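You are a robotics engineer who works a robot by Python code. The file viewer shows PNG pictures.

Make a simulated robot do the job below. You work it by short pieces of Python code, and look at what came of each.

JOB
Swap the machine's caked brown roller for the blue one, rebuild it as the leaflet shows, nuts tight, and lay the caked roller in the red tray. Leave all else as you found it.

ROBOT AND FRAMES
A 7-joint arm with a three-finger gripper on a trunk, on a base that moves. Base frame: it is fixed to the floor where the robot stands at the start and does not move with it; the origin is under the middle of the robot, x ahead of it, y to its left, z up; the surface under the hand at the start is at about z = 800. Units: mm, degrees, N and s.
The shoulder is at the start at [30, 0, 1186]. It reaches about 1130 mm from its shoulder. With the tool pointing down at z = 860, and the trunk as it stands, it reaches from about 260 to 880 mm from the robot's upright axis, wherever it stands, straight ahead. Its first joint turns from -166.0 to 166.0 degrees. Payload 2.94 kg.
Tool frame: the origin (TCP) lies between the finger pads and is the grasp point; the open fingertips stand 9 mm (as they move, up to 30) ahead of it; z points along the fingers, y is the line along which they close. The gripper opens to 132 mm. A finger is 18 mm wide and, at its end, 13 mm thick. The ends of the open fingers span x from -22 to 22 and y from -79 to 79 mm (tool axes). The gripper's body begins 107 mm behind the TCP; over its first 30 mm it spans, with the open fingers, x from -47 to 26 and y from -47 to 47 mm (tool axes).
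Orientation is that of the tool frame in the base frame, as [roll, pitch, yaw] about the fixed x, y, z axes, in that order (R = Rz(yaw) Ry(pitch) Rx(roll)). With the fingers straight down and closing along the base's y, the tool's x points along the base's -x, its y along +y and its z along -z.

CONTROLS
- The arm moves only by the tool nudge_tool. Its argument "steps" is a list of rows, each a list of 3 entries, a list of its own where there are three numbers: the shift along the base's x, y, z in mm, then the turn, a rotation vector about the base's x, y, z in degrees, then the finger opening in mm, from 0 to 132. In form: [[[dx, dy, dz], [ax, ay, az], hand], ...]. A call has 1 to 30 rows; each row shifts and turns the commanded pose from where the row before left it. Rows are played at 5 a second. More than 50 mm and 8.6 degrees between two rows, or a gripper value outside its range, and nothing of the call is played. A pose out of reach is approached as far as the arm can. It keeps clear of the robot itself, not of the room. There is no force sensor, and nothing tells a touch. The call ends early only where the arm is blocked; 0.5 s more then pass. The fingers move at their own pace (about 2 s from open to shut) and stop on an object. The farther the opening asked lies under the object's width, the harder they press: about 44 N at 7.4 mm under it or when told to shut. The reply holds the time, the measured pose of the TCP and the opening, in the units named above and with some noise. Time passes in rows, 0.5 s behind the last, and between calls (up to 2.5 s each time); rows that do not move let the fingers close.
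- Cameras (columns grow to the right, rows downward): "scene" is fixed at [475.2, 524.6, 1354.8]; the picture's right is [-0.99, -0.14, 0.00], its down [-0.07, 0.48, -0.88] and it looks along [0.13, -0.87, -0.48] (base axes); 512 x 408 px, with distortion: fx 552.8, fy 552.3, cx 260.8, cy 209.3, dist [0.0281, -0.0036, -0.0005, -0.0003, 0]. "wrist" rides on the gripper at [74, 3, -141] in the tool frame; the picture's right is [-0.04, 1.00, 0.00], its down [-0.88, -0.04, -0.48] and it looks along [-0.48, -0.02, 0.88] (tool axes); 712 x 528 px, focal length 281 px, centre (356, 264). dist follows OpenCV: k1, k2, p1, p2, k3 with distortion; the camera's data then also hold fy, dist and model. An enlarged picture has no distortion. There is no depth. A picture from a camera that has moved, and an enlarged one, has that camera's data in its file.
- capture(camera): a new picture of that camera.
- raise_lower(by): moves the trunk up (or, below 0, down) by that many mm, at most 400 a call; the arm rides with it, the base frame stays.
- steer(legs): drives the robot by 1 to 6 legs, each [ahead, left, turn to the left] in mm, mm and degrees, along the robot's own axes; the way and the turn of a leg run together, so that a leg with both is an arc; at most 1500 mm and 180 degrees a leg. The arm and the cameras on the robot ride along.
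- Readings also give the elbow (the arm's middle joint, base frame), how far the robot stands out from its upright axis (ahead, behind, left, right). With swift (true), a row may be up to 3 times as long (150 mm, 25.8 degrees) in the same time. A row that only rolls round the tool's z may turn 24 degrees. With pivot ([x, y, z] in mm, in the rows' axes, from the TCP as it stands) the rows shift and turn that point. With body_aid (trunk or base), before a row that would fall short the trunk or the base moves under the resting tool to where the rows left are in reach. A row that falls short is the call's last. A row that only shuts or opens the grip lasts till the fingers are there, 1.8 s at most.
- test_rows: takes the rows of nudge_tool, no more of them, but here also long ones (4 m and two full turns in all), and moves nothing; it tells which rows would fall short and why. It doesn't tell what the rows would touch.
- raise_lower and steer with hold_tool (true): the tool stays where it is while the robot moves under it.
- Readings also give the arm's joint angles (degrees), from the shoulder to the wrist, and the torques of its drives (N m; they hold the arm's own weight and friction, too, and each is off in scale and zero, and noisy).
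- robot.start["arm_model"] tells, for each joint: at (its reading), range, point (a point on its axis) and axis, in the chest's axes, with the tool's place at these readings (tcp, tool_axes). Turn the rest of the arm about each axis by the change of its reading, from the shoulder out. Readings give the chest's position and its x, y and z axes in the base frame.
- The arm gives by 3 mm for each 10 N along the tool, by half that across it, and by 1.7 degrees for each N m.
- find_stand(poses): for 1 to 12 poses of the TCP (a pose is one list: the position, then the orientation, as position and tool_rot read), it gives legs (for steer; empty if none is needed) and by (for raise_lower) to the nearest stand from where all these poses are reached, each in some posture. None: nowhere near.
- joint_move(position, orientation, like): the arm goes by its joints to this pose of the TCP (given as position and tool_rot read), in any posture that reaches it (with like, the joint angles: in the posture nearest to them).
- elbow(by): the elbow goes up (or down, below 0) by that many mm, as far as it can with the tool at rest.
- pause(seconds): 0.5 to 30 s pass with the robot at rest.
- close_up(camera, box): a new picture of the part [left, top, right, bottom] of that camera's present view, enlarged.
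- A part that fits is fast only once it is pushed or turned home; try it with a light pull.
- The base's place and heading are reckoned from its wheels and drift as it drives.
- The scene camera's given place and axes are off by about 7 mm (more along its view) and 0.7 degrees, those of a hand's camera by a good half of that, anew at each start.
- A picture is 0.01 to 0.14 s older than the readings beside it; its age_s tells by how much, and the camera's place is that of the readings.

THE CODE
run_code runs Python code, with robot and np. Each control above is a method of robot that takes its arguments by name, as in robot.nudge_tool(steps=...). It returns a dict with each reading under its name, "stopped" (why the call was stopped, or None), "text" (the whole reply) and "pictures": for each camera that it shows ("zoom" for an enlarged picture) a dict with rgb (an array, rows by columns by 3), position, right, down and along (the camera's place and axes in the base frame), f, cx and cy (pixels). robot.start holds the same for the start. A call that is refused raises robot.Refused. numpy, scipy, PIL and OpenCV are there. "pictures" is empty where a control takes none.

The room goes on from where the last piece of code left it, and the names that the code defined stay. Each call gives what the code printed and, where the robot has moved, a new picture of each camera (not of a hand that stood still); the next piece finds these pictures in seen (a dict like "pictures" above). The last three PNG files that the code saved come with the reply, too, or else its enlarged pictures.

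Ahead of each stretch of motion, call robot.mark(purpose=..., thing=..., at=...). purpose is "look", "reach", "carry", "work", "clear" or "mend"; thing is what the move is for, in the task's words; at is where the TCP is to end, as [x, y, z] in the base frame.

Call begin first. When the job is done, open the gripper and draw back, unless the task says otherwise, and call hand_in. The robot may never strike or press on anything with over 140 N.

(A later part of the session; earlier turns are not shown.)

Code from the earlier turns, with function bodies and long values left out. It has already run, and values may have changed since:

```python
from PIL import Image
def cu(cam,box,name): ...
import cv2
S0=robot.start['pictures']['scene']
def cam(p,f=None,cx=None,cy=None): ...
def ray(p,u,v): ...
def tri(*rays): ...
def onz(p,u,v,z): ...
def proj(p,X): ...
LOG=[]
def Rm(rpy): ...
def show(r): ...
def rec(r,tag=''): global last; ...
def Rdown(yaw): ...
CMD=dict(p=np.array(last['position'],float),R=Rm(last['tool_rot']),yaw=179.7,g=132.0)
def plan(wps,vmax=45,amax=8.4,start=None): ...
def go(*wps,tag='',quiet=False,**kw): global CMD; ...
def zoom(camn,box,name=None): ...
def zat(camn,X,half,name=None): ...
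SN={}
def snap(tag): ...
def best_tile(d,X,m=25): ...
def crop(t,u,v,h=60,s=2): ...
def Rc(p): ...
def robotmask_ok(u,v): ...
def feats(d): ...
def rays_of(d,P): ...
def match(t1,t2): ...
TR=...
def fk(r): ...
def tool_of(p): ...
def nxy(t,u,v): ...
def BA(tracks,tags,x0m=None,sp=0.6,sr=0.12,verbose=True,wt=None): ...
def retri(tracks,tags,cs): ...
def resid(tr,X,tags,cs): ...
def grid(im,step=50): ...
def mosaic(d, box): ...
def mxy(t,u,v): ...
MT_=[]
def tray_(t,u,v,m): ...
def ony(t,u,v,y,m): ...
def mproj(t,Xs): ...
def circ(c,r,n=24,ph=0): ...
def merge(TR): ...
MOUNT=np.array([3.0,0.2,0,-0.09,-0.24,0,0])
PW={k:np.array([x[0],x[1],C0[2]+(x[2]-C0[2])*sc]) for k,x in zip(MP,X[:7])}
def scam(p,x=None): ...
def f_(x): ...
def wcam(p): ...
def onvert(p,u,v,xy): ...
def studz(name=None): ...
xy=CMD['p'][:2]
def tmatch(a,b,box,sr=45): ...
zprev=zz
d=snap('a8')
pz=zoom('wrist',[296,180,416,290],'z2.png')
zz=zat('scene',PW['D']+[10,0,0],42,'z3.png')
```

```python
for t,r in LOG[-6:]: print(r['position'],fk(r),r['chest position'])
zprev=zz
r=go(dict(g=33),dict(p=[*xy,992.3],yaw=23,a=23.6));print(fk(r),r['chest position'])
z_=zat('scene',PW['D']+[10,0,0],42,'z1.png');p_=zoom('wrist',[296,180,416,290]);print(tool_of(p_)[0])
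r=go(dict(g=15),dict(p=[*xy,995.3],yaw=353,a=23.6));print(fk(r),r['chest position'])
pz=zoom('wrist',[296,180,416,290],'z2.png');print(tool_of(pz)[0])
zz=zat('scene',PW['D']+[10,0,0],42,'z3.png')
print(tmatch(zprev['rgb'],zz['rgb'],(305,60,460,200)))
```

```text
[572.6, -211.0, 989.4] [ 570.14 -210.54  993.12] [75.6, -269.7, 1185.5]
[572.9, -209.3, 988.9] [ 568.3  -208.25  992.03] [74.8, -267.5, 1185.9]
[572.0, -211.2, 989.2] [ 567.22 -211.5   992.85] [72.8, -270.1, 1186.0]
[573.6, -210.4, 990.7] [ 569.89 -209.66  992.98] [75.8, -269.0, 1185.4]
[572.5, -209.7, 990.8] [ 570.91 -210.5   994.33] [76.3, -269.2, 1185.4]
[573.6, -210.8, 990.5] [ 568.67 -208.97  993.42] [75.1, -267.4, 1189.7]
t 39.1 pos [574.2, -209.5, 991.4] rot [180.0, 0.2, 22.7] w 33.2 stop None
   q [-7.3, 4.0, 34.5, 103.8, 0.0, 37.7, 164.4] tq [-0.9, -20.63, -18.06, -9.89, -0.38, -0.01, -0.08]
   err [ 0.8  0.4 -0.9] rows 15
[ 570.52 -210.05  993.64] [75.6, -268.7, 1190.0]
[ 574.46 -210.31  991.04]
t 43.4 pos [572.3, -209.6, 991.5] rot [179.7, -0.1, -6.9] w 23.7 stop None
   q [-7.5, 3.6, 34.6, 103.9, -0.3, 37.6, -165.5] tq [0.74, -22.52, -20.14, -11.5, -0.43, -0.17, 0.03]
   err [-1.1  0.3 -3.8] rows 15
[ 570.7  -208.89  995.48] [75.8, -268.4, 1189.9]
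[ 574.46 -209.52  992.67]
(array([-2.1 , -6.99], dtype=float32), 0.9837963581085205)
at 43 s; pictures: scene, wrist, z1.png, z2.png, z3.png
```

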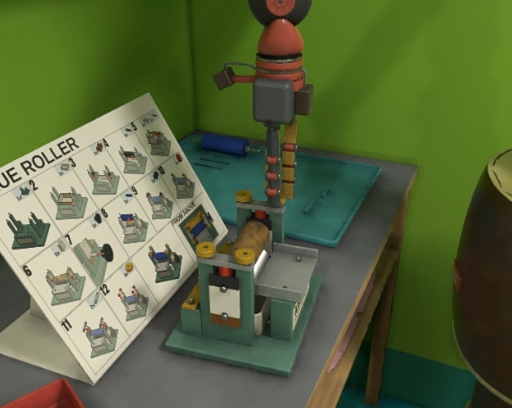

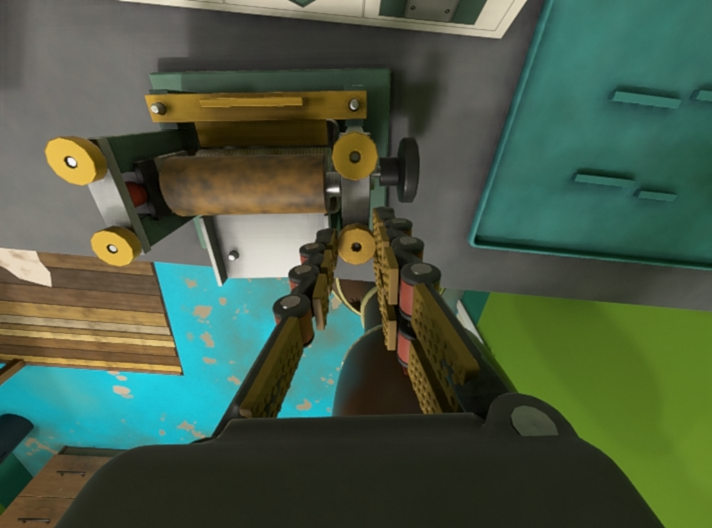

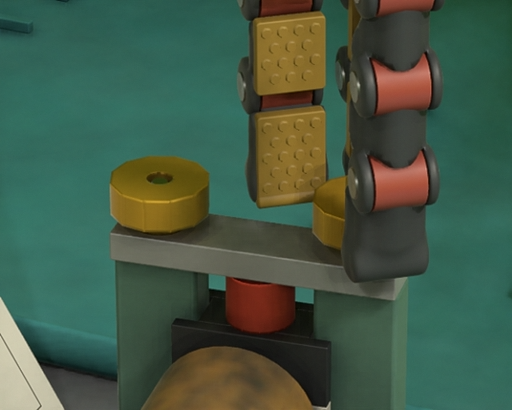

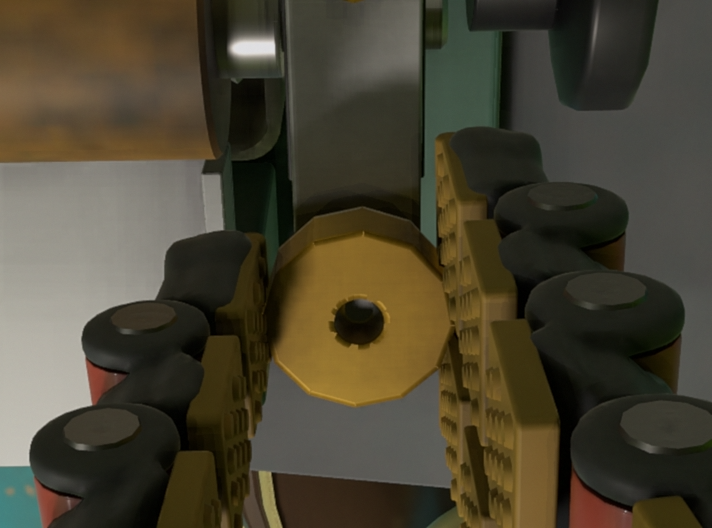

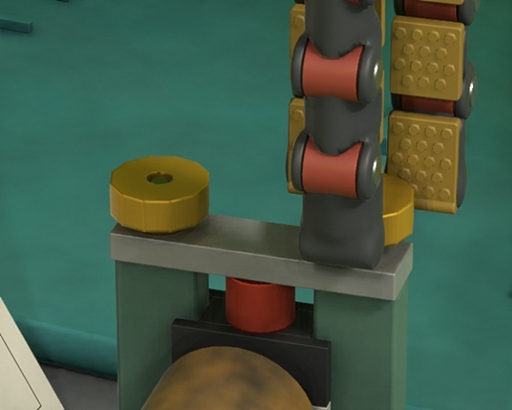

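```python
def nut_edge(im,u=408,v0=120,v1=262):
    c=im[v0:v1,u-1:u+2].astype(float).mean(1);y=(c[:,0]>c[:,2]*2.2)&(c[:,0]>c[:,1]*1.15)
    return v0+np.nonzero(y)[0].max()
e0=nut_edge(zz['rgb']);print(e0)
for k in (5,6):
    zg=989+1.05*(k-1)
    r=go(dict(g=33),dict(p=[*xy,zg+0.3],yaw=23,a=23.6),dict(g=15),dict(p=[*xy,zg+4],yaw=353,a=23.6));print(r['chest position'])
    pz=zoom('wrist',[296,180,416,290],'z2.png');print(tool_of(pz)[0])
    zprev=zz;zz=zat('scene',PW['D']+[10,0,0],42,'z3.png');e1=nut_edge(zz['rgb'])
    print(k,'edge',e1,'rise mm',(e0-e1)*0.283,tmatch(zprev['rgb'],zz['rgb'],(305,60,460,200)))
    if (e0-e1)*0.283>1.8 or (e0-e1)*0.283<0.5: break
    e0=e1
```

```text
234
t 51.5 pos [573.8, -210.7, 997.3] rot [179.6, 0.0, -6.8] w 23.7 stop None
   q [-7.6, 3.1, 34.9, 103.5, -0.5, 38.4, -165.3] tq [0.23, -20.65, -18.36, -10.21, -0.21, -0.02, 0.16]
   err [ 0.4 -0.8  0.1] rows 30
[75.7, -268.6, 1190.0]
[ 574.18 -209.08  997.08]
5 edge 218 rise mm 4.528 (array([ -1.89, -16.19], dtype=float32), 0.9832554459571838)
at 52 s; pictures: scene, wrist, z2.png, z3.png
```

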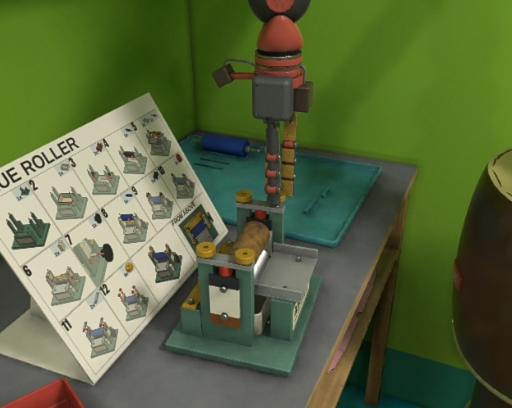

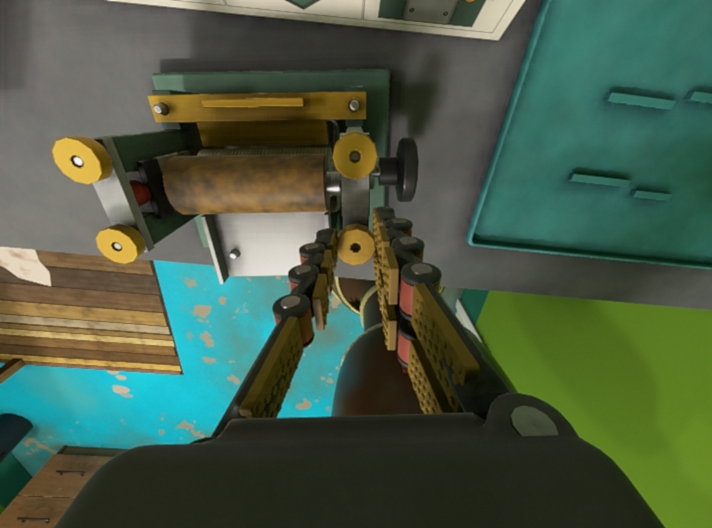

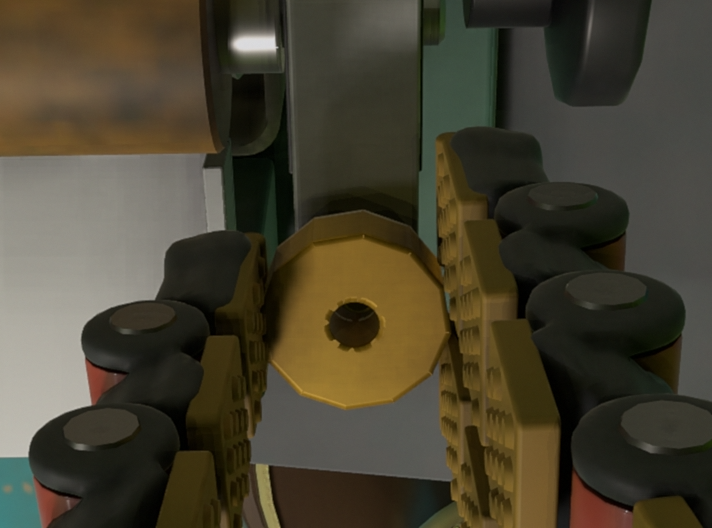

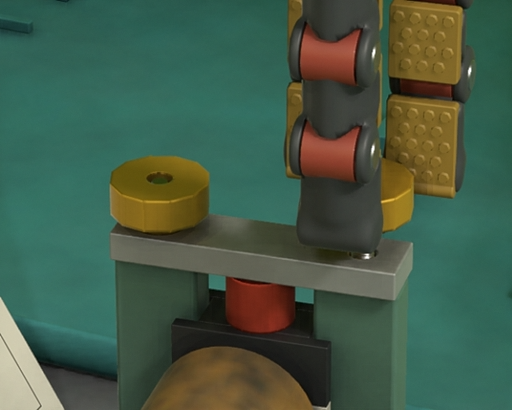

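```python
snap('a9')
tags=['a0','a1','a2','a3','a4','a5','a6','a9']
for i in range(len(tags)):
    for j in range(max(i+1,4),len(tags)):
        TR+=match(tags[i],tags[j])
def cs_from(tags):
    cc=[wcam(SN[t]['full']) for t in tags];return [np.array([c['position'] for c in cc]),np.array([Rc(c) for c in cc])]
cs0=cs_from(tags)
def safe_retri(tr,tags,cs):
    out=[]
    for t in tr:
        ps=np.array([cs[0][tags.index(k)] for k in t[1]])
        if np.ptp(ps,axis=0).max()<35: continue
        out+=retri([t],tags,cs)
    return out
o=safe_retri(MT_+merge(TR),tags,cs0)
multi=[(x[0],x[1]) for x in o[7:] if len(x[1])>=3 and x[2]<2.5 and 1100>x[0][2]>790]
two=[(x[0],x[1]) for x in o[7:] if len(x[1])==2 and x[2]<1.5 and 1100>x[0][2]>790 and x[0][0]<690]
man7=[(x[0],x[1]) for x in o[:7]];print(len(multi),len(two))
m,cs,X=BA(man7+multi+two,tags,x0m=MOUNT)
print(X[:7]);print(np.linalg.norm(X[0]-X[1]),np.linalg.norm(X[2]-X[3]),np.linalg.norm(X[0]-X[2]),np.linalg.norm(X[1]-X[3]))
def ortho(t,z,x0,x1,y0,y1,s=2):
    d=SN[t];mosaic(d,[0,0,1,1]);xs=x1-np.arange((x1-x0)*s)/s;ys=y1-np.arange((y1-y0)*s)/s
    P=np.stack(np.broadcast_arrays(xs[:,None],ys[None,:],z),-1).reshape(-1,3)
    uv=mproj(t,P).reshape(len(xs),len(ys),2).astype(np.float32)
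    im=cv2.remap(d['M'],uv[...,0],uv[...,1],cv2.INTER_LINEAR)
    for x in range(int(np.ceil(x0/50)*50),x1,50): cv2.putText(im,str(x),(2,int((x1-x)*s)),0,0.35,(255,0,255));cv2.line(im,(0,int((x1-x)*s)),(8,int((x1-x)*s)),(255,0,255))
    for y in range(int(np.ceil(y0/50)*50),y1,50): cv2.putText(im,str(y),(int((y1-y)*s),18),0,0.35,(255,0,255));cv2.line(im,(int((y1-y)*s),0),(int((y1-y)*s),8),(255,0,255))
    return im
Image.fromarray(np.vstack([np.hstack([ortho(t,805,440,700,-620,-320) for t in p_]) for p_ in(('a0','a4'),('a5','a9'))])).save('z1.png')
```

```text
407 228
it 35 mount [ 1.99 -0.58 -0.01 -0.13 -0.24 -0.19 -0.29] med px 0.13857630873728355
[[-0.08 -0.33  0.63  0.02 -0.    0.01]
 [ 0.47  0.29 -0.68  0.   -0.02  0.04]
 [-0.24  0.97 -0.06  0.1  -0.05 -0.  ]
 [ 0.44 -0.48  0.57  0.09  0.    0.06]
 [-0.7  -0.26 -0.18  0.04  0.04  0.07]
 [ 0.11 -0.33 -0.44 -0.1  -0.06 -0.15]
 [-0.35  0.28  0.5  -0.01  0.   -0.09]
 [ 0.37 -0.14 -0.34 -0.11  0.05  0.09]]
[[ 651.23  -58.18  964.56]
 [ 595.88  -51.07  966.59]
 [ 626.47 -217.73  966.36]
 [ 572.85 -209.79  966.56]
 [ 534.14 -163.58  893.33]
 [ 545.63  -84.2   893.41]
 [ 653.65 -221.98  873.12]]
55.83683946918449 54.20448301945719 161.47398396798275 160.3843864584288
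at 52 s; pictures: z1.png
```

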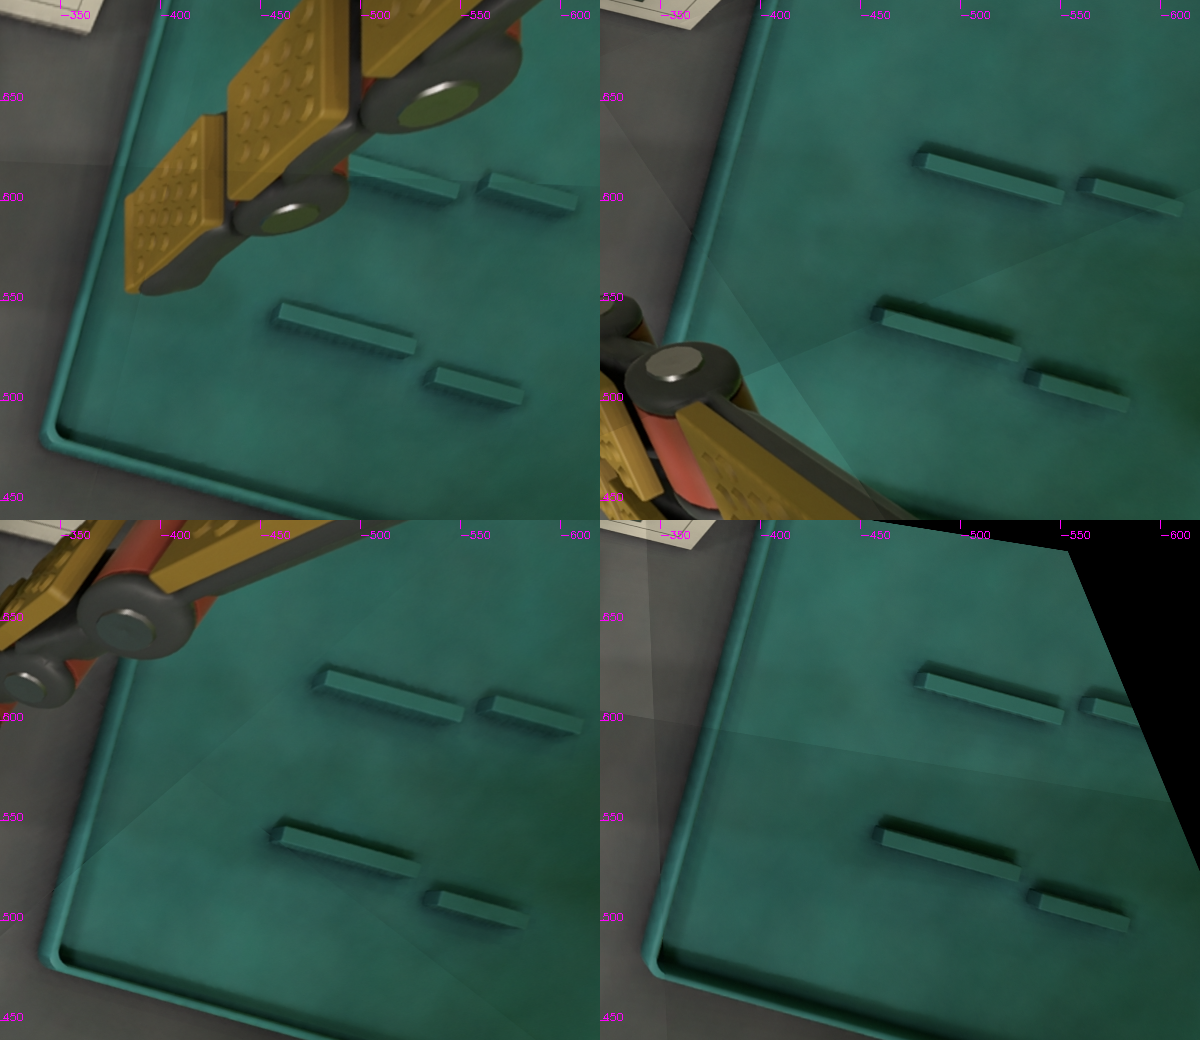

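```python
MOUNT=np.array([2.3,-0.2,0,-0.11,-0.24,-0.1,0])
def orth(t,z,x0,x1,y0,y1,s=1):
    d=SN[t]
    if 'M' not in d: mosaic(d,[0,0,1,1])
    if 'Mn' not in d:
        M=np.zeros((1368,2136),np.float32)
        for tl in d['tiles']:
            a=int(round(1068-tl['cx']));b=int(round(792-tl['cy']));g=np.log(tl['rgb'][...,1].astype(np.float32)+5)
            M[b:b+528,a:a+712]=cv2.GaussianBlur(g,(0,0),2)-cv2.GaussianBlur(g,(0,0),14)
        d['Mn']=M
    xs=x1-np.arange((x1-x0)*s)/s;ys=y1-np.arange((y1-y0)*s)/s
    P=np.stack(np.broadcast_arrays(xs[:,None],ys[None,:],z),-1).reshape(-1,3)
    uv=mproj(t,P).reshape(len(xs),len(ys),2).astype(np.float32)
    return cv2.remap(d['Mn'],uv[...,0],uv[...,1],cv2.INTER_LINEAR)
for t1,t2,box in(('a0','a9',(490,540,-440,-380)),('a0','a9',(535,585,-600,-540)),('a5','a9',(500,630,-440,-400)),('a5','a4',(545,590,-600,-500)),('a5','a4',(630,690,-600,-470)),('a0','a6',(490,540,-440,-380))):
    zs=np.arange(790,820,0.5);c=[np.corrcoef(orth(t1,z,*box).ravel(),orth(t2,z,*box).ravel())[0,1] for z in zs]
    print(t1,t2,box,zs[np.argmax(c)],max(c))
for t1,t2,box in(('a0','a9',(420,470,-300,-260)),('a5','a9',(470,640,-330,-290))):
    zs=np.arange(785,820,0.5);c=[np.corrcoef(orth(t1,z,*box).ravel(),orth(t2,z,*box).ravel())[0,1] for z in zs]
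    print('table',t1,t2,box,zs[np.argmax(c)],max(c))
```

```text
a0 a9 (490, 540, -440, -380) 802.5 0.8375077862844396
a0 a9 (535, 585, -600, -540) 802.5 0.4324242548141825
a5 a9 (500, 630, -440, -400) 800.0 0.647684327946366
a5 a4 (545, 590, -600, -500) 799.0 0.7951019277821266
a5 a4 (630, 690, -600, -470) 800.5 0.22165658812153502
a0 a6 (490, 540, -440, -380) 802.0 0.7512670131578645
table a0 a9 (420, 470, -300, -260) 807.5 0.14928157561062436
table a5 a9 (470, 640, -330, -290) 819.5 0.20910899636788452
at 52 s; pictures: none, as the robot has not moved
```

```python
def flow(pts,yaw=None,g=None,v=42,rad=35,ya=(0.1,0.85),amax=18,vend=10,v0=14,gat=0.0):
    """rounded polyline from the commanded place through pts -> waypoints"""
    P=[np.array(CMD['p'],float)]+[np.array(p,float) for p in pts];Q=[P[0]]
    for i in range(1,len(P)-1):
        a,b,c=P[i-1],P[i],P[i+1];l1,l2=np.linalg.norm(b-a),np.linalg.norm(c-b)
        r1,r2=min(rad,l1/2),min(rad,l2/2);s,e=b+(a-b)*r1/l1,b+(c-b)*r2/l2
        Q+=[(1-t)**2*s+2*t*(1-t)*b+t*t*e for t in np.linspace(0,1,9)]
    Q.append(P[-1]);Q=np.array(Q);L=np.r_[0,np.cumsum(np.linalg.norm(np.diff(Q,axis=0),axis=1))];T=L[-1]
    ss=np.linspace(0,T,400);vv=np.minimum(v,np.minimum(np.sqrt(v0**2+2*12*ss),np.sqrt(vend**2+2*9*(T-ss))))
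    tt=np.r_[0,np.cumsum(np.diff(ss)/vv[1:])]
    y0=CMD['yaw'];dy=0 if yaw is None else yaw-y0
    n=int(max(np.ceil(tt[-1]),np.ceil(abs(dy)/amax/(ya[1]-ya[0])),1));out=[]
    for i in range(1,n+1):
        s=np.interp(tt[-1]*i/n,tt,ss);f=np.clip((i/n-ya[0])/(ya[1]-ya[0]),0,1)
        w=dict(p=[np.interp(s,L,Q[:,k]) for k in range(3)],yaw=y0+dy*f,a=23.9,v=49.9)
        if g is not None and i/n>gat: w['g']=g
        out.append(w)
    return out
SPOT={'D':[510,-400],'C':[555,-412],'B':[600,-424],'A':[645,-436]}
robot.mark(purpose='carry',thing='nut',at=[510,-400,835.5])
go(*flow([[*xy,1022],[545,-300,1010],[510,-400,885],[510,-400,835.5]],yaw=173))
d=snap('b0');print(tool_of(d['full'])[0])
pz=zoom('wrist',[296,180,416,290],'z2.png')
zz=zat('scene',[510,-400,815],42,'z3.png')
z_=zat('scene',PW['D']+[20,0,-10],42,'z1.png')
```

```text
Traceback (most recent call last):
  File "code31", line 21, in <module>
    go(*flow([[*xy,1022],[545,-300,1010],[510,-400,885],[510,-400,835.5]],yaw=173))
    ~~^^^^^^^^^^^^^^^^^^^^^^^^^^^^^^^^^^^^^^^^^^^^^^^^^^^^^^^^^^^^^^^^^^^^^^^^^^^^^
  File "code10", line 24, in go
    r=rec(robot.nudge_tool(steps=rows[i:i+30]),tag)
          ~~~~~~~~~~~~~~~~^^^^^^^^^^^^^^^^^^^^
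Refused: row 2 steps farther than a row can; nothing moved
at 52 s; pictures: scene, wrist
```

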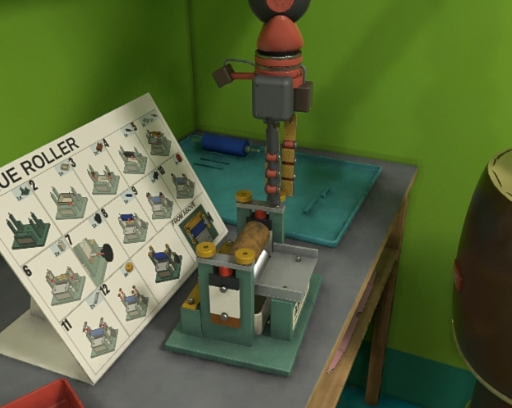

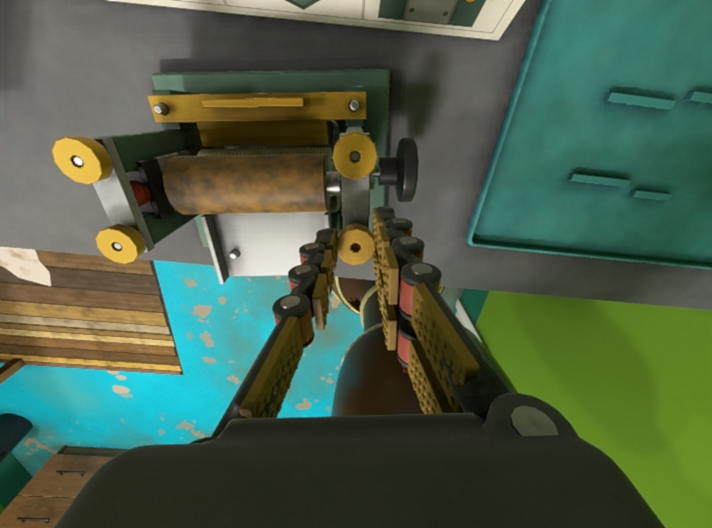

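```python
flow.__defaults__=(None,None,42,35,(0.06,0.9),8.4,10,14,0.0)
robot.mark(purpose='carry',thing='nut',at=[510,-400,835.5])
go(*flow([[*xy,1022],[545,-300,1010],[510,-400,885],[510,-400,835.5]],yaw=173))
d=snap('b0');print(tool_of(d['full'])[0])
pz=zoom('wrist',[296,180,416,290],'z2.png')
zz=zat('scene',[510,-400,815],42,'z3.png')
z_=zat('scene',PW['D']+[20,0,-10],42,'z1.png')
```

```text
t 57.0 pos [508.9, -400.9, 837.4] rot [179.7, -0.1, 173.1] w 23.7 stop None
   q [17.8, 12.4, 46.6, 103.5, 0.8, 17.3, -11.8] tq [-0.28, -18.67, -14.49, -5.52, -0.4, -0.23, 0.04]
   err [-1.1 -0.9  1.9] rows 26
[ 509.74 -400.8   836.21]
at 57 s; pictures: scene, wrist, z2.png, z3.png, z1.png
```

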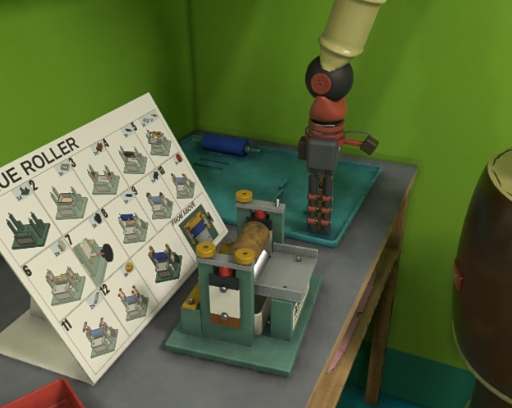

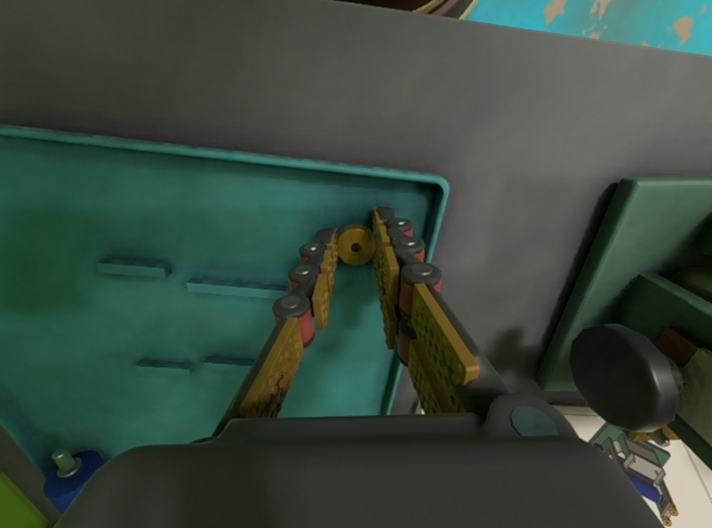

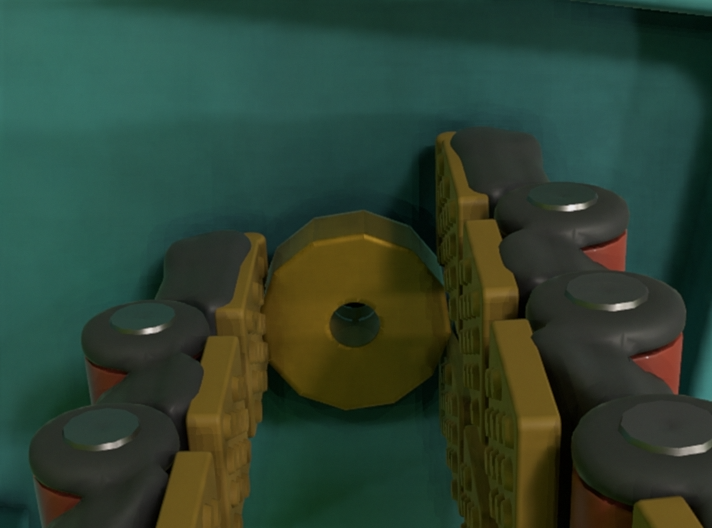

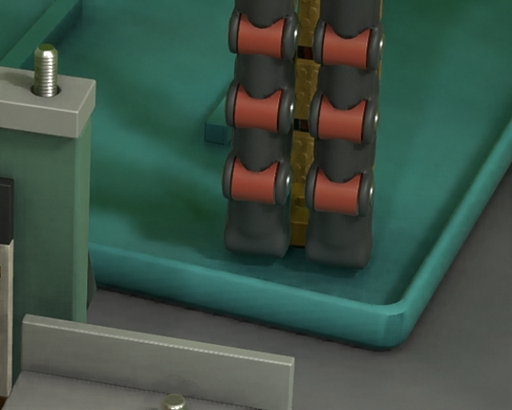

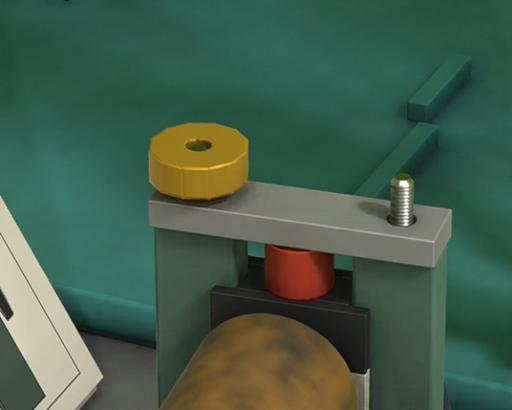

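```python
REST={}
def zmeas():
    p=robot.capture(camera='wrist')['pictures']['wrist'];return (tool_of(p)[0]+np.array(last['position']))/2
WB=[296,180,416,290]
NXY={'D':np.array([573.4,-209.9]),'C':np.array([627.1,-217.9]),'B':np.array([596.7,-50.6]),'A':np.array([650.4,-58.6])}
robot.mark(purpose='clear',thing='nut',at=[510,-400,880])
go(dict(g=36))
p_=zoom('wrist',WB,'z1.png');REST['D']=dict(cmd=CMD['p'].copy(),yaw=CMD['yaw'],pic=p_,meas=zmeas());print(REST['D']['meas'])
robot.mark(purpose='reach',thing='nut',at=[*NXY['C'],989])
go(*flow([[510,-400,900],[560,-310,1020],[*NXY['C'],1025],[*NXY['C'],989]],yaw=21,ya=(0.08,0.88)))
pz=zoom('wrist',WB,'z2.png');print(zmeas())
zz=zat('scene',[510,-400,815],42,'z3.png')
```

```text
t 58.6 pos [510.1, -400.5, 835.9] rot [179.8, -0.1, 173.1] w 35.9 stop None
   q [17.7, 12.5, 46.7, 103.4, 0.6, 17.2, -11.5] tq [-0.86, -21.64, -16.73, -6.05, -0.34, 0.22, 0.1]
   err [ 0.1 -0.5  0.4] rows 1
[ 510.34 -400.78  835.35]
t 64.3 pos [626.6, -218.3, 988.8] rot [179.8, -0.1, 21.2] w 35.9 stop None
   q [-5.8, 9.8, 33.5, 96.0, -0.2, 40.4, 164.5] tq [-0.16, -23.87, -19.16, -9.52, -0.28, 0.07, 0.01]
   err [-0.5 -0.4 -0.2] rows 23
[ 626.86 -217.79  988.82]
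at 64 s; pictures: scene, wrist, z1.png, z2.png, z3.png
```

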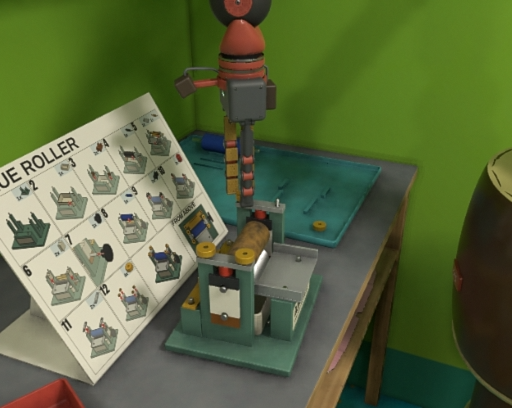

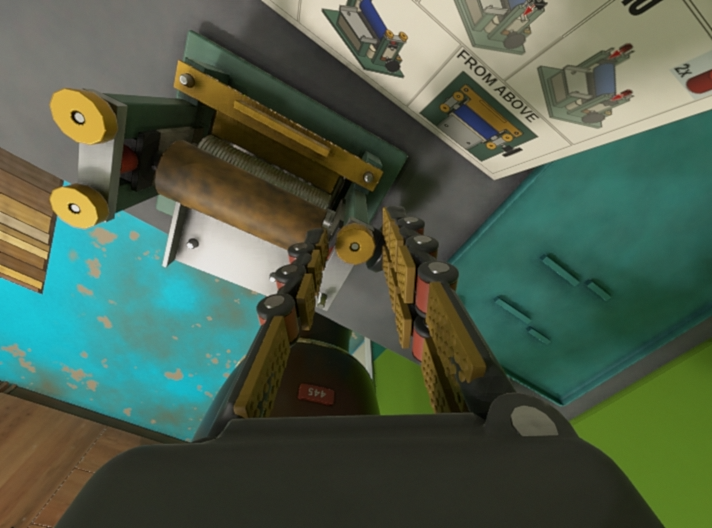

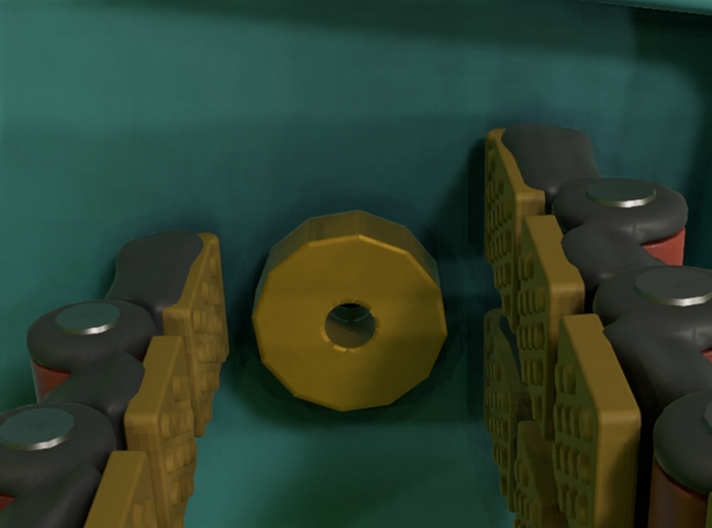

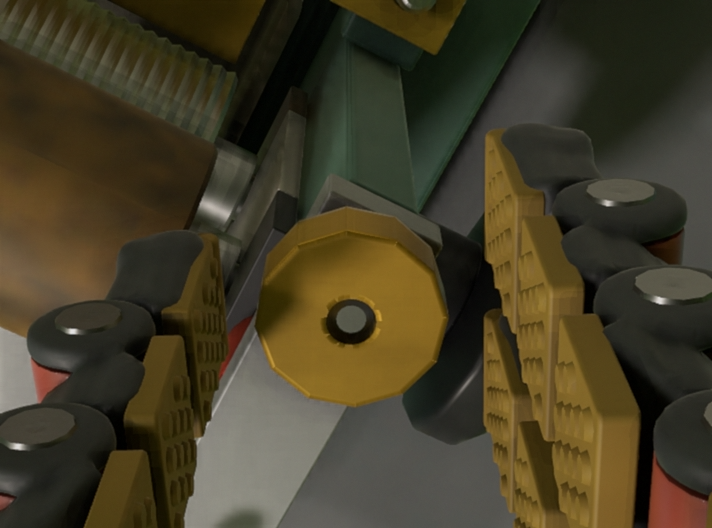

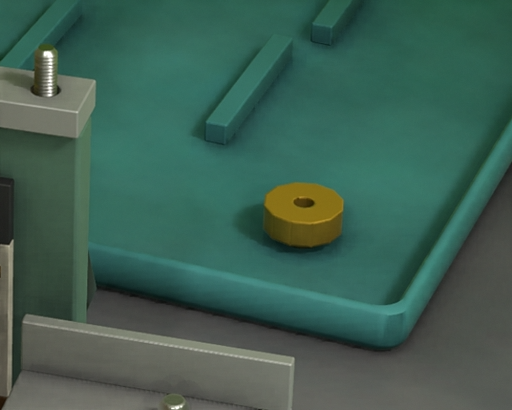

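```python
def unscrew(k,y0,lastdeg=180,z0=989):
    xy=NXY[k];robot.mark(purpose='work',thing='nut',at=[*xy,997])
    for s in range(5):
        zg=z0+1.08*s+(0.4 if s else 0)
        w=[dict(g=33),dict(p=[*xy,zg],yaw=y0,a=23.6)] if s else []
        w+=[dict(g=15)]
        w+=[dict(p=[*xy,zg+1.6],yaw=y0+330,a=23.6)] if s<4 else [dict(p=[*xy,zg+4],yaw=y0+lastdeg,a=23.6)]
        r=go(*w,quiet=True);zm=zmeas()
        print(s,zm,'cmd',CMD['p'][2],r['gripper_width'],r['joint torques'][1:4],r['joint angles'][6])
        if not 22<r['gripper_width']<26.5: raise RuntimeError('grip')
    return zm
unscrew('C',21)
pz=zoom('wrist',WB,'z2.png')
zz=zat('scene',[*NXY['C'],965],42,'z3.png')
```

```text
0 [ 626.59 -217.77  989.38] cmd 990.6 24.2 [-24.1, -18.34, -9.01] -165.3
1 [ 626.39 -217.58  991.16] cmd 992.08 24.2 [-23.8, -20.9, -12.95] -166.2
2 [ 627.11 -217.56  991.61] cmd 993.16 24.4 [-23.65, -20.23, -11.42] -165.2
3 [ 626.88 -217.99  994.14] cmd 994.24 24.0 [-23.82, -19.87, -11.16] -165.4
4 [ 627.67 -218.96  998.83] cmd 997.72 24.0 [-23.74, -19.62, -11.12] -15.7
at 100 s; pictures: scene, wrist, z2.png, z3.png
```

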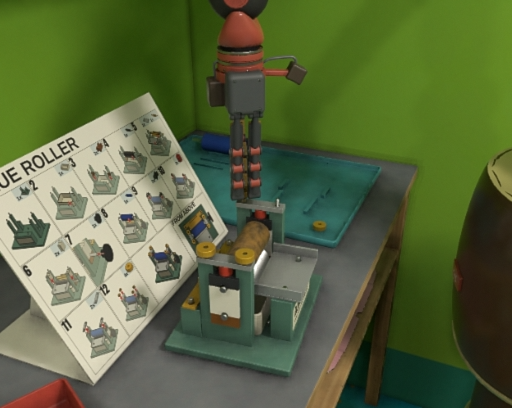

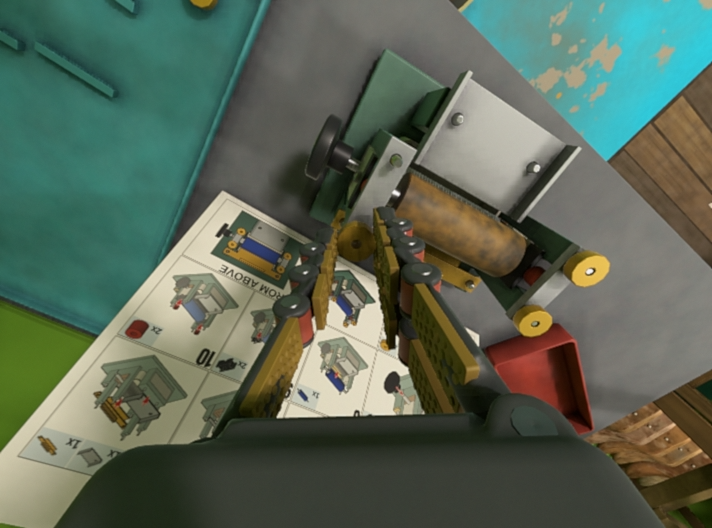

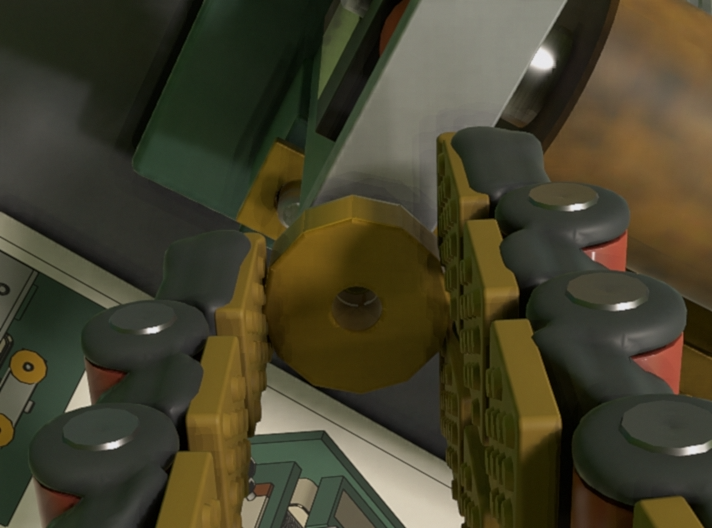

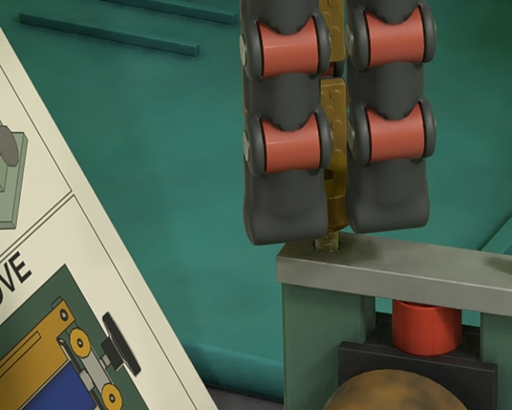

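```python
def to_mat(k,zs,yaw=173,via=None):
    xy=CMD['p'][:2].copy();s=SPOT[k]
    robot.mark(purpose='carry',thing='nut',at=[*s,zs])
    go(*flow([[*xy,1024]]+(via or [])+[[*s,900],[*s,zs]],yaw=yaw))
    a=zoom('wrist',WB)
    robot.mark(purpose='clear',thing='nut',at=[*s,890])
    go(dict(g=36))
    p_=zoom('wrist',WB);REST[k]=dict(cmd=CMD['p'].copy(),yaw=CMD['yaw'],pic=p_,meas=zmeas());print(REST[k]['meas'])
    Image.fromarray(np.hstack([a['rgb'],p_['rgb']])).save('z1.png')
to_mat('C',838,via=[[590,-310,1012]])
robot.mark(purpose='reach',thing='nut',at=[*NXY['B'],989])
go(*flow([[*SPOT['C'],905],[570,-300,1030],[*NXY['B'],1030],[*NXY['B'],989]],yaw=39,ya=(0.12,0.88)))
pz=zoom('wrist',WB,'z2.png');print(zmeas())
zz=zat('scene',[555,-412,815],42,'z3.png')
```

```text
t 102.9 pos [555.4, -412.6, 838.8] rot [-179.9, 0.0, 173.0] w 24.0 stop None
   q [17.2, 16.7, 44.1, 97.4, -0.1, 21.6, -10.3] tq [-1.11, -23.79, -16.26, -5.88, -0.24, 0.11, 0.0]
   err [ 0.4 -0.6  0.8] rows 10
t 103.9 pos [553.7, -412.3, 838.6] rot [-179.9, 0.0, 173.0] w 35.7 stop None
   q [17.3, 16.8, 44.1, 97.4, -0.1, 21.6, -10.3] tq [-0.15, -24.27, -17.7, -6.96, -0.34, 0.09, 0.03]
   err [-1.3 -0.3  0.6] rows 1
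[ 554.34 -412.52  838.1 ]
t 109.3 pos [597.1, -51.7, 989.1] rot [179.9, 0.4, 38.8] w 35.7 stop None
   q [-24.1, 11.5, 33.1, 93.5, -0.2, 41.9, 165.1] tq [-0.73, -24.86, -19.41, -9.91, -0.27, 0.05, -0.04]
   err [ 0.4 -1.1  0.1] rows 21
[596.92 -50.37 988.76]
at 109 s; pictures: scene, wrist, z1.png, z2.png, z3.png
```

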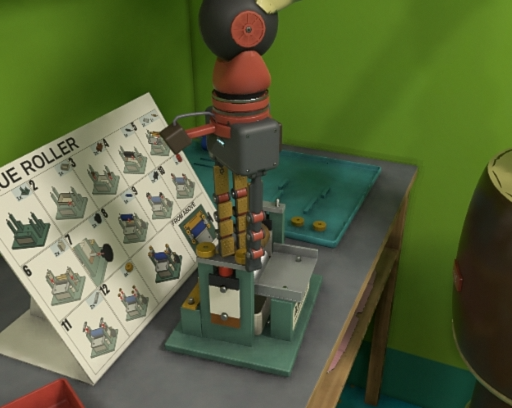

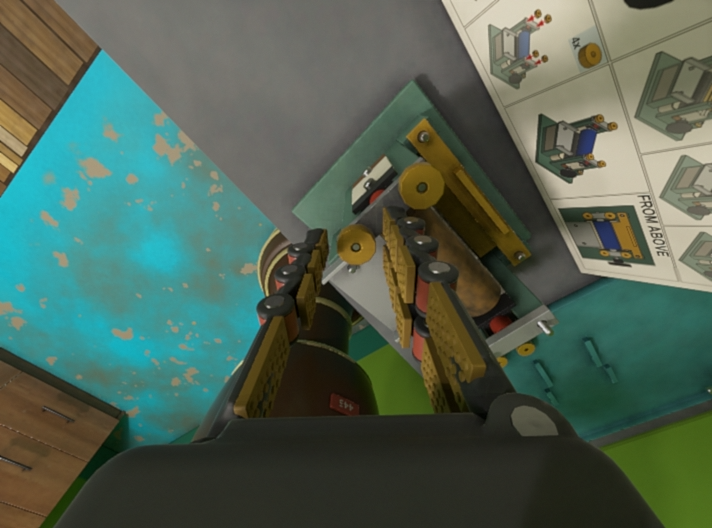

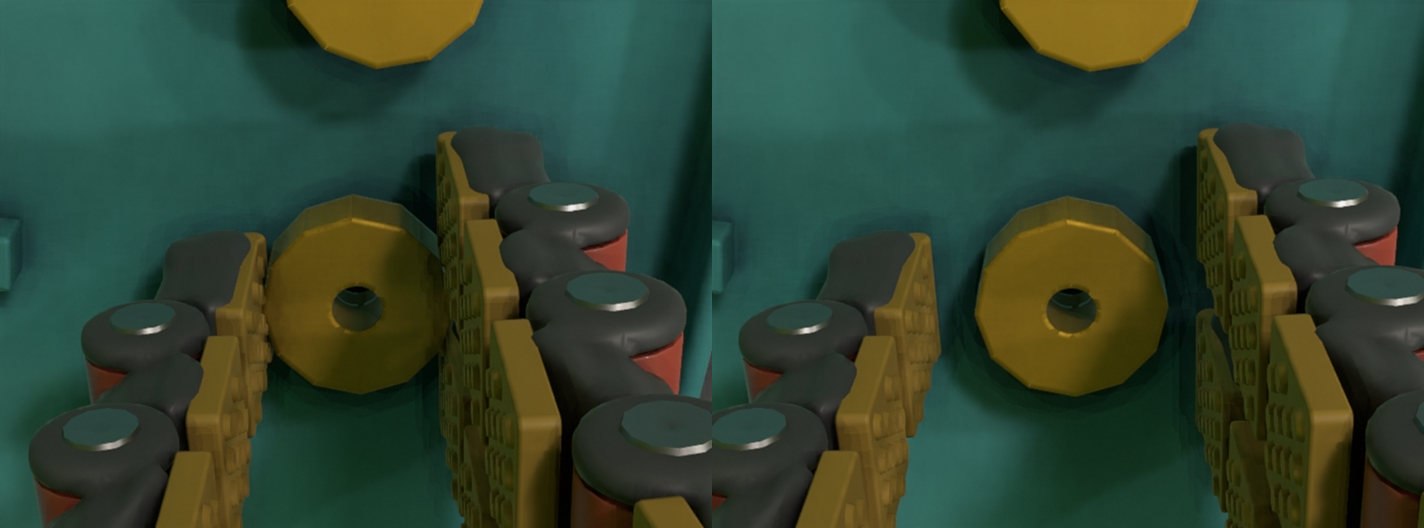

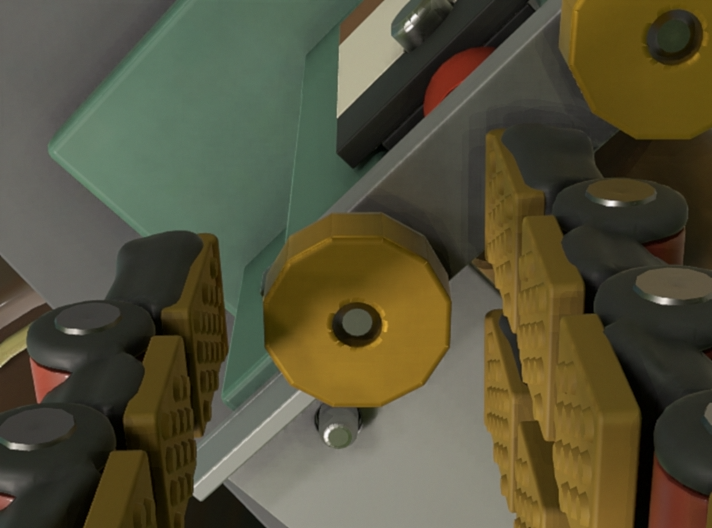

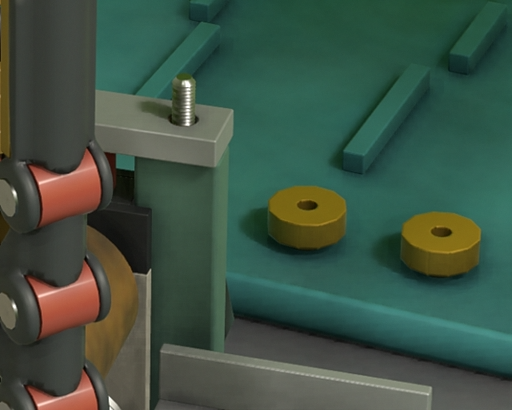

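```python
snap('c0')
zm=unscrew('B',39)
pz=zoom('wrist',WB,'z2.png')
zz=zat('scene',[*NXY['B'],965],42,'z3.png')
```

```text
0 [596.4 -50.5 989.9] cmd 990.6 24.5 [-25.08, -19.52, -11.03] -165.0
1 [596.57 -50.94 990.68] cmd 992.08 24.1 [-25.08, -19.54, -9.81] -165.0
2 [596.95 -51.48 992.19] cmd 993.16 24.1 [-24.58, -20.47, -11.61] -164.9
3 [595.93 -51.01 993.85] cmd 994.24 24.3 [-25.79, -21.41, -12.3] -165.0
4 [595.58 -52.81 998.72] cmd 997.72 24.3 [-25.38, -20.38, -12.39] -15.3
at 146 s; pictures: scene, wrist, z2.png, z3.png
```

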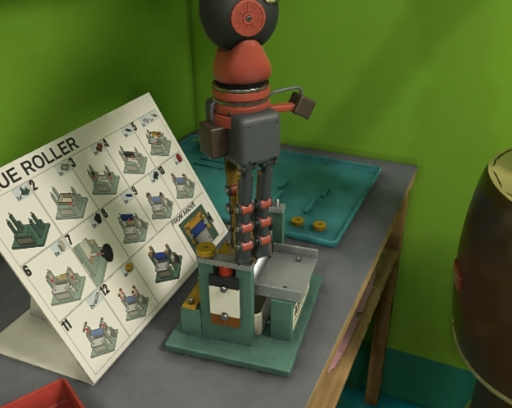

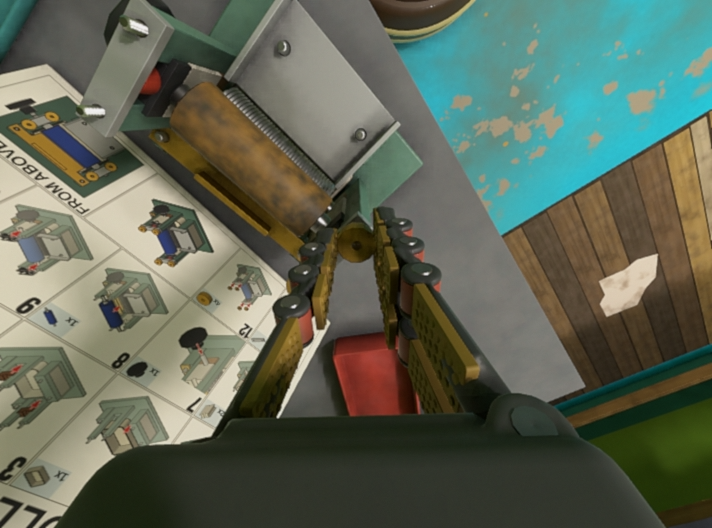

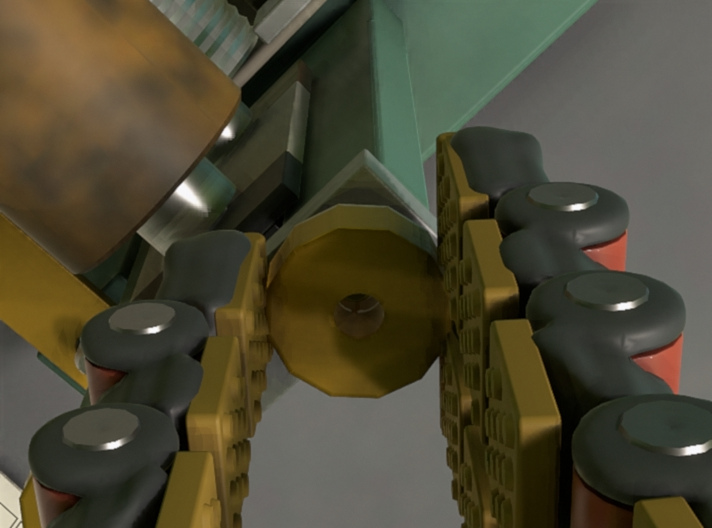

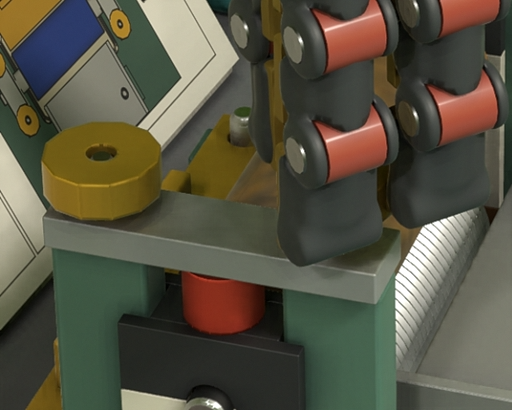

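```python
def machine_shift():
    now=robot.capture(camera='scene')['pictures']['scene']['rgb']
    return [tmatch(S0['rgb'],now,b,sr=8) for b in((160,325,200,358),(270,345,305,380),(295,270,328,310))]
print(machine_shift())
snap('c1')
to_mat('B',838,via=[[597,-310,1020]])
robot.mark(purpose='reach',thing='nut',at=[*NXY['A'],989])
go(*flow([[*SPOT['B'],905],[600,-310,1030],[*NXY['A'],1030],[*NXY['A'],989]],yaw=36,ya=(0.12,0.88)))
pz=zoom('wrist',WB,'z2.png');print(zmeas())
```

```text
[(array([-0.  ,  0.02], dtype=float32), 0.9849072694778442), (array([-0.02, -0.04], dtype=float32), 0.9933872818946838), (array([-0.  , -0.08], dtype=float32), 0.9819462895393372)]
t 149.6 pos [599.8, -424.4, 840.6] rot [179.9, -0.2, 173.0] w 24.3 stop None
   q [17.1, 21.3, 41.5, 91.1, 0.4, 25.9, -10.6] tq [-0.82, -25.58, -18.92, -7.88, -0.34, 0.13, 0.0]
   err [-0.2 -0.4  2.6] rows 15
t 150.4 pos [599.3, -424.2, 840.2] rot [179.9, -0.3, 173.1] w 36.0 stop None
   q [17.1, 21.4, 41.5, 91.1, 0.4, 25.9, -10.6] tq [-0.7, -25.62, -18.62, -7.33, -0.2, 0.04, -0.08]
   err [-0.7 -0.2  2.2] rows 1
[ 599.21 -424.18  839.78]
t 156.0 pos [648.7, -59.8, 990.2] rot [179.8, 0.0, 36.3] w 36.0 stop None
   q [-21.2, 16.7, 31.3, 86.8, -0.3, 44.8, 165.0] tq [0.05, -26.5, -20.32, -11.59, -0.25, 0.07, 0.01]
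   err [-1.7 -1.2  1.2] rows 22
[649.11 -59.78 989.5 ]
at 156 s; pictures: scene, wrist, z1.png, z2.png
```

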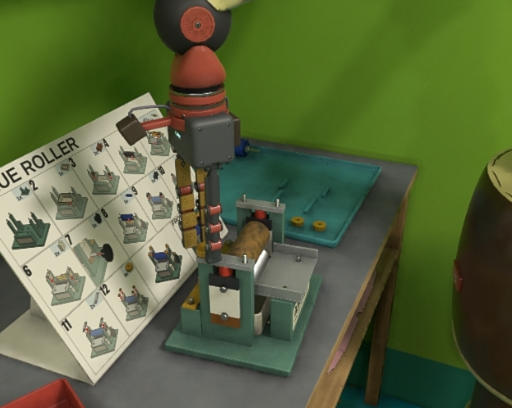

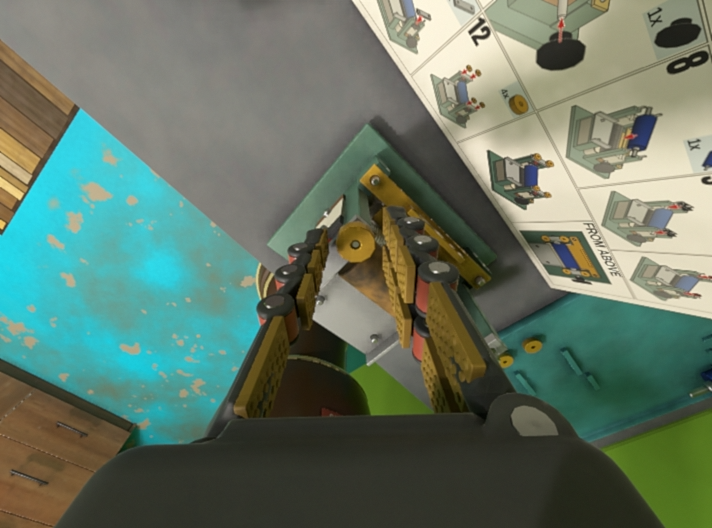

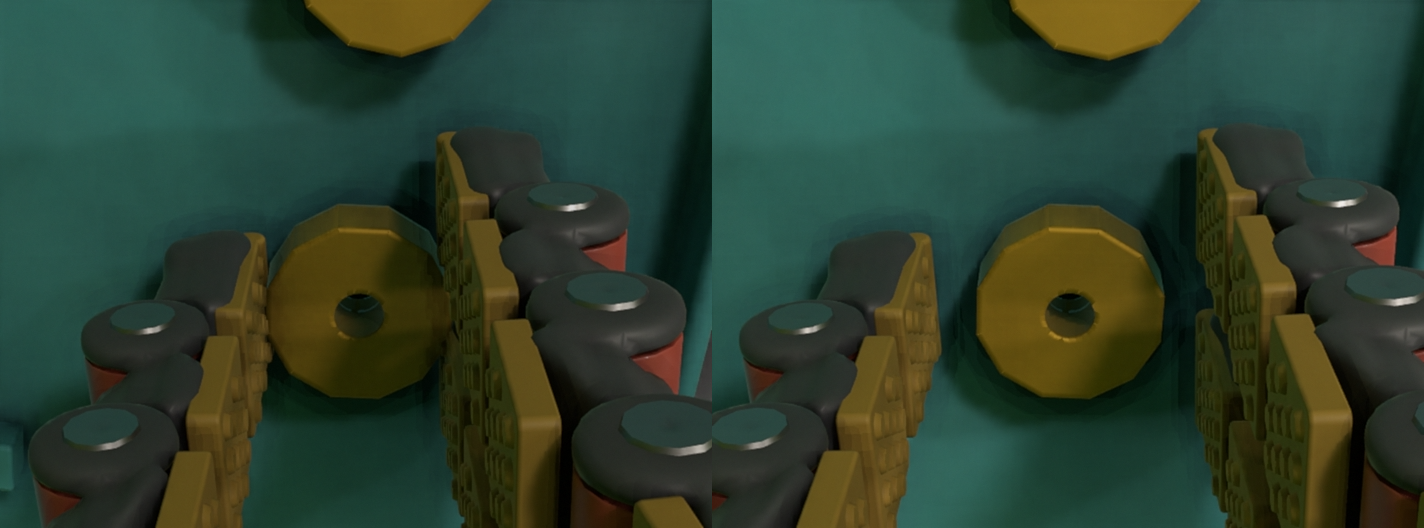

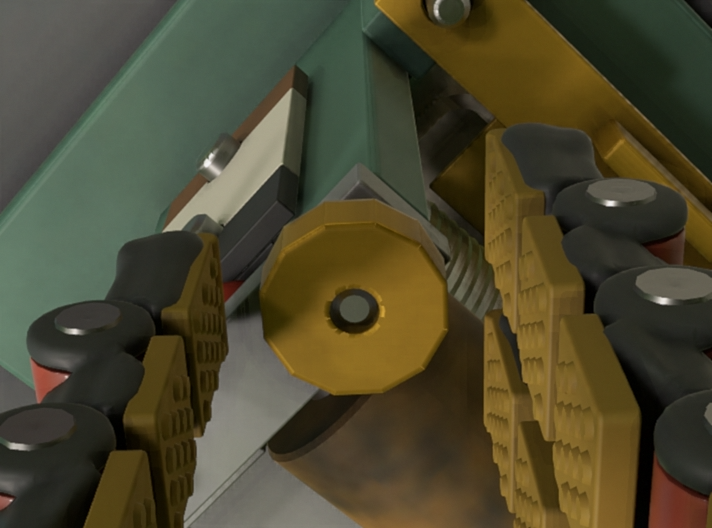

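```python
snap('c2')
CMD['p']=np.array([649.3,-59.5,989.4])
robot.mark(purpose='reach',thing='nut',at=[*NXY['A'],989])
go(dict(p=[*NXY['A'],989]))
zm=unscrew('A',36)
pz=zoom('wrist',WB,'z2.png')
zz=zat('scene',[*NXY['A'],965],42,'z3.png')
```

```text
t 156.4 pos [649.1, -58.2, 988.7] rot [179.8, 0.0, 36.3] w 36.0 stop None
   q [-21.3, 17.0, 31.2, 86.5, -0.3, 44.9, 165.1] tq [-0.1, -27.15, -20.68, -10.85, -0.33, 0.04, 0.06]
   err [-1.3  0.4 -0.3] rows 1
0 [650.17 -59.1  990.66] cmd 990.6 24.8 [-28.23, -22.08, -12.35] -164.8
1 [650.35 -59.39 992.23] cmd 992.08 24.3 [-27.16, -20.3, -11.07] -164.8
2 [650.38 -58.84 992.35] cmd 993.16 24.1 [-29.54, -23.09, -13.88] -165.0
3 [650.74 -58.7  994.96] cmd 994.24 24.1 [-27.83, -20.94, -12.06] -164.7
4 [649.51 -60.77 998.62] cmd 997.72 24.0 [-28.09, -23.67, -14.57] -15.3
at 192 s; pictures: scene, wrist, z2.png, z3.png
```

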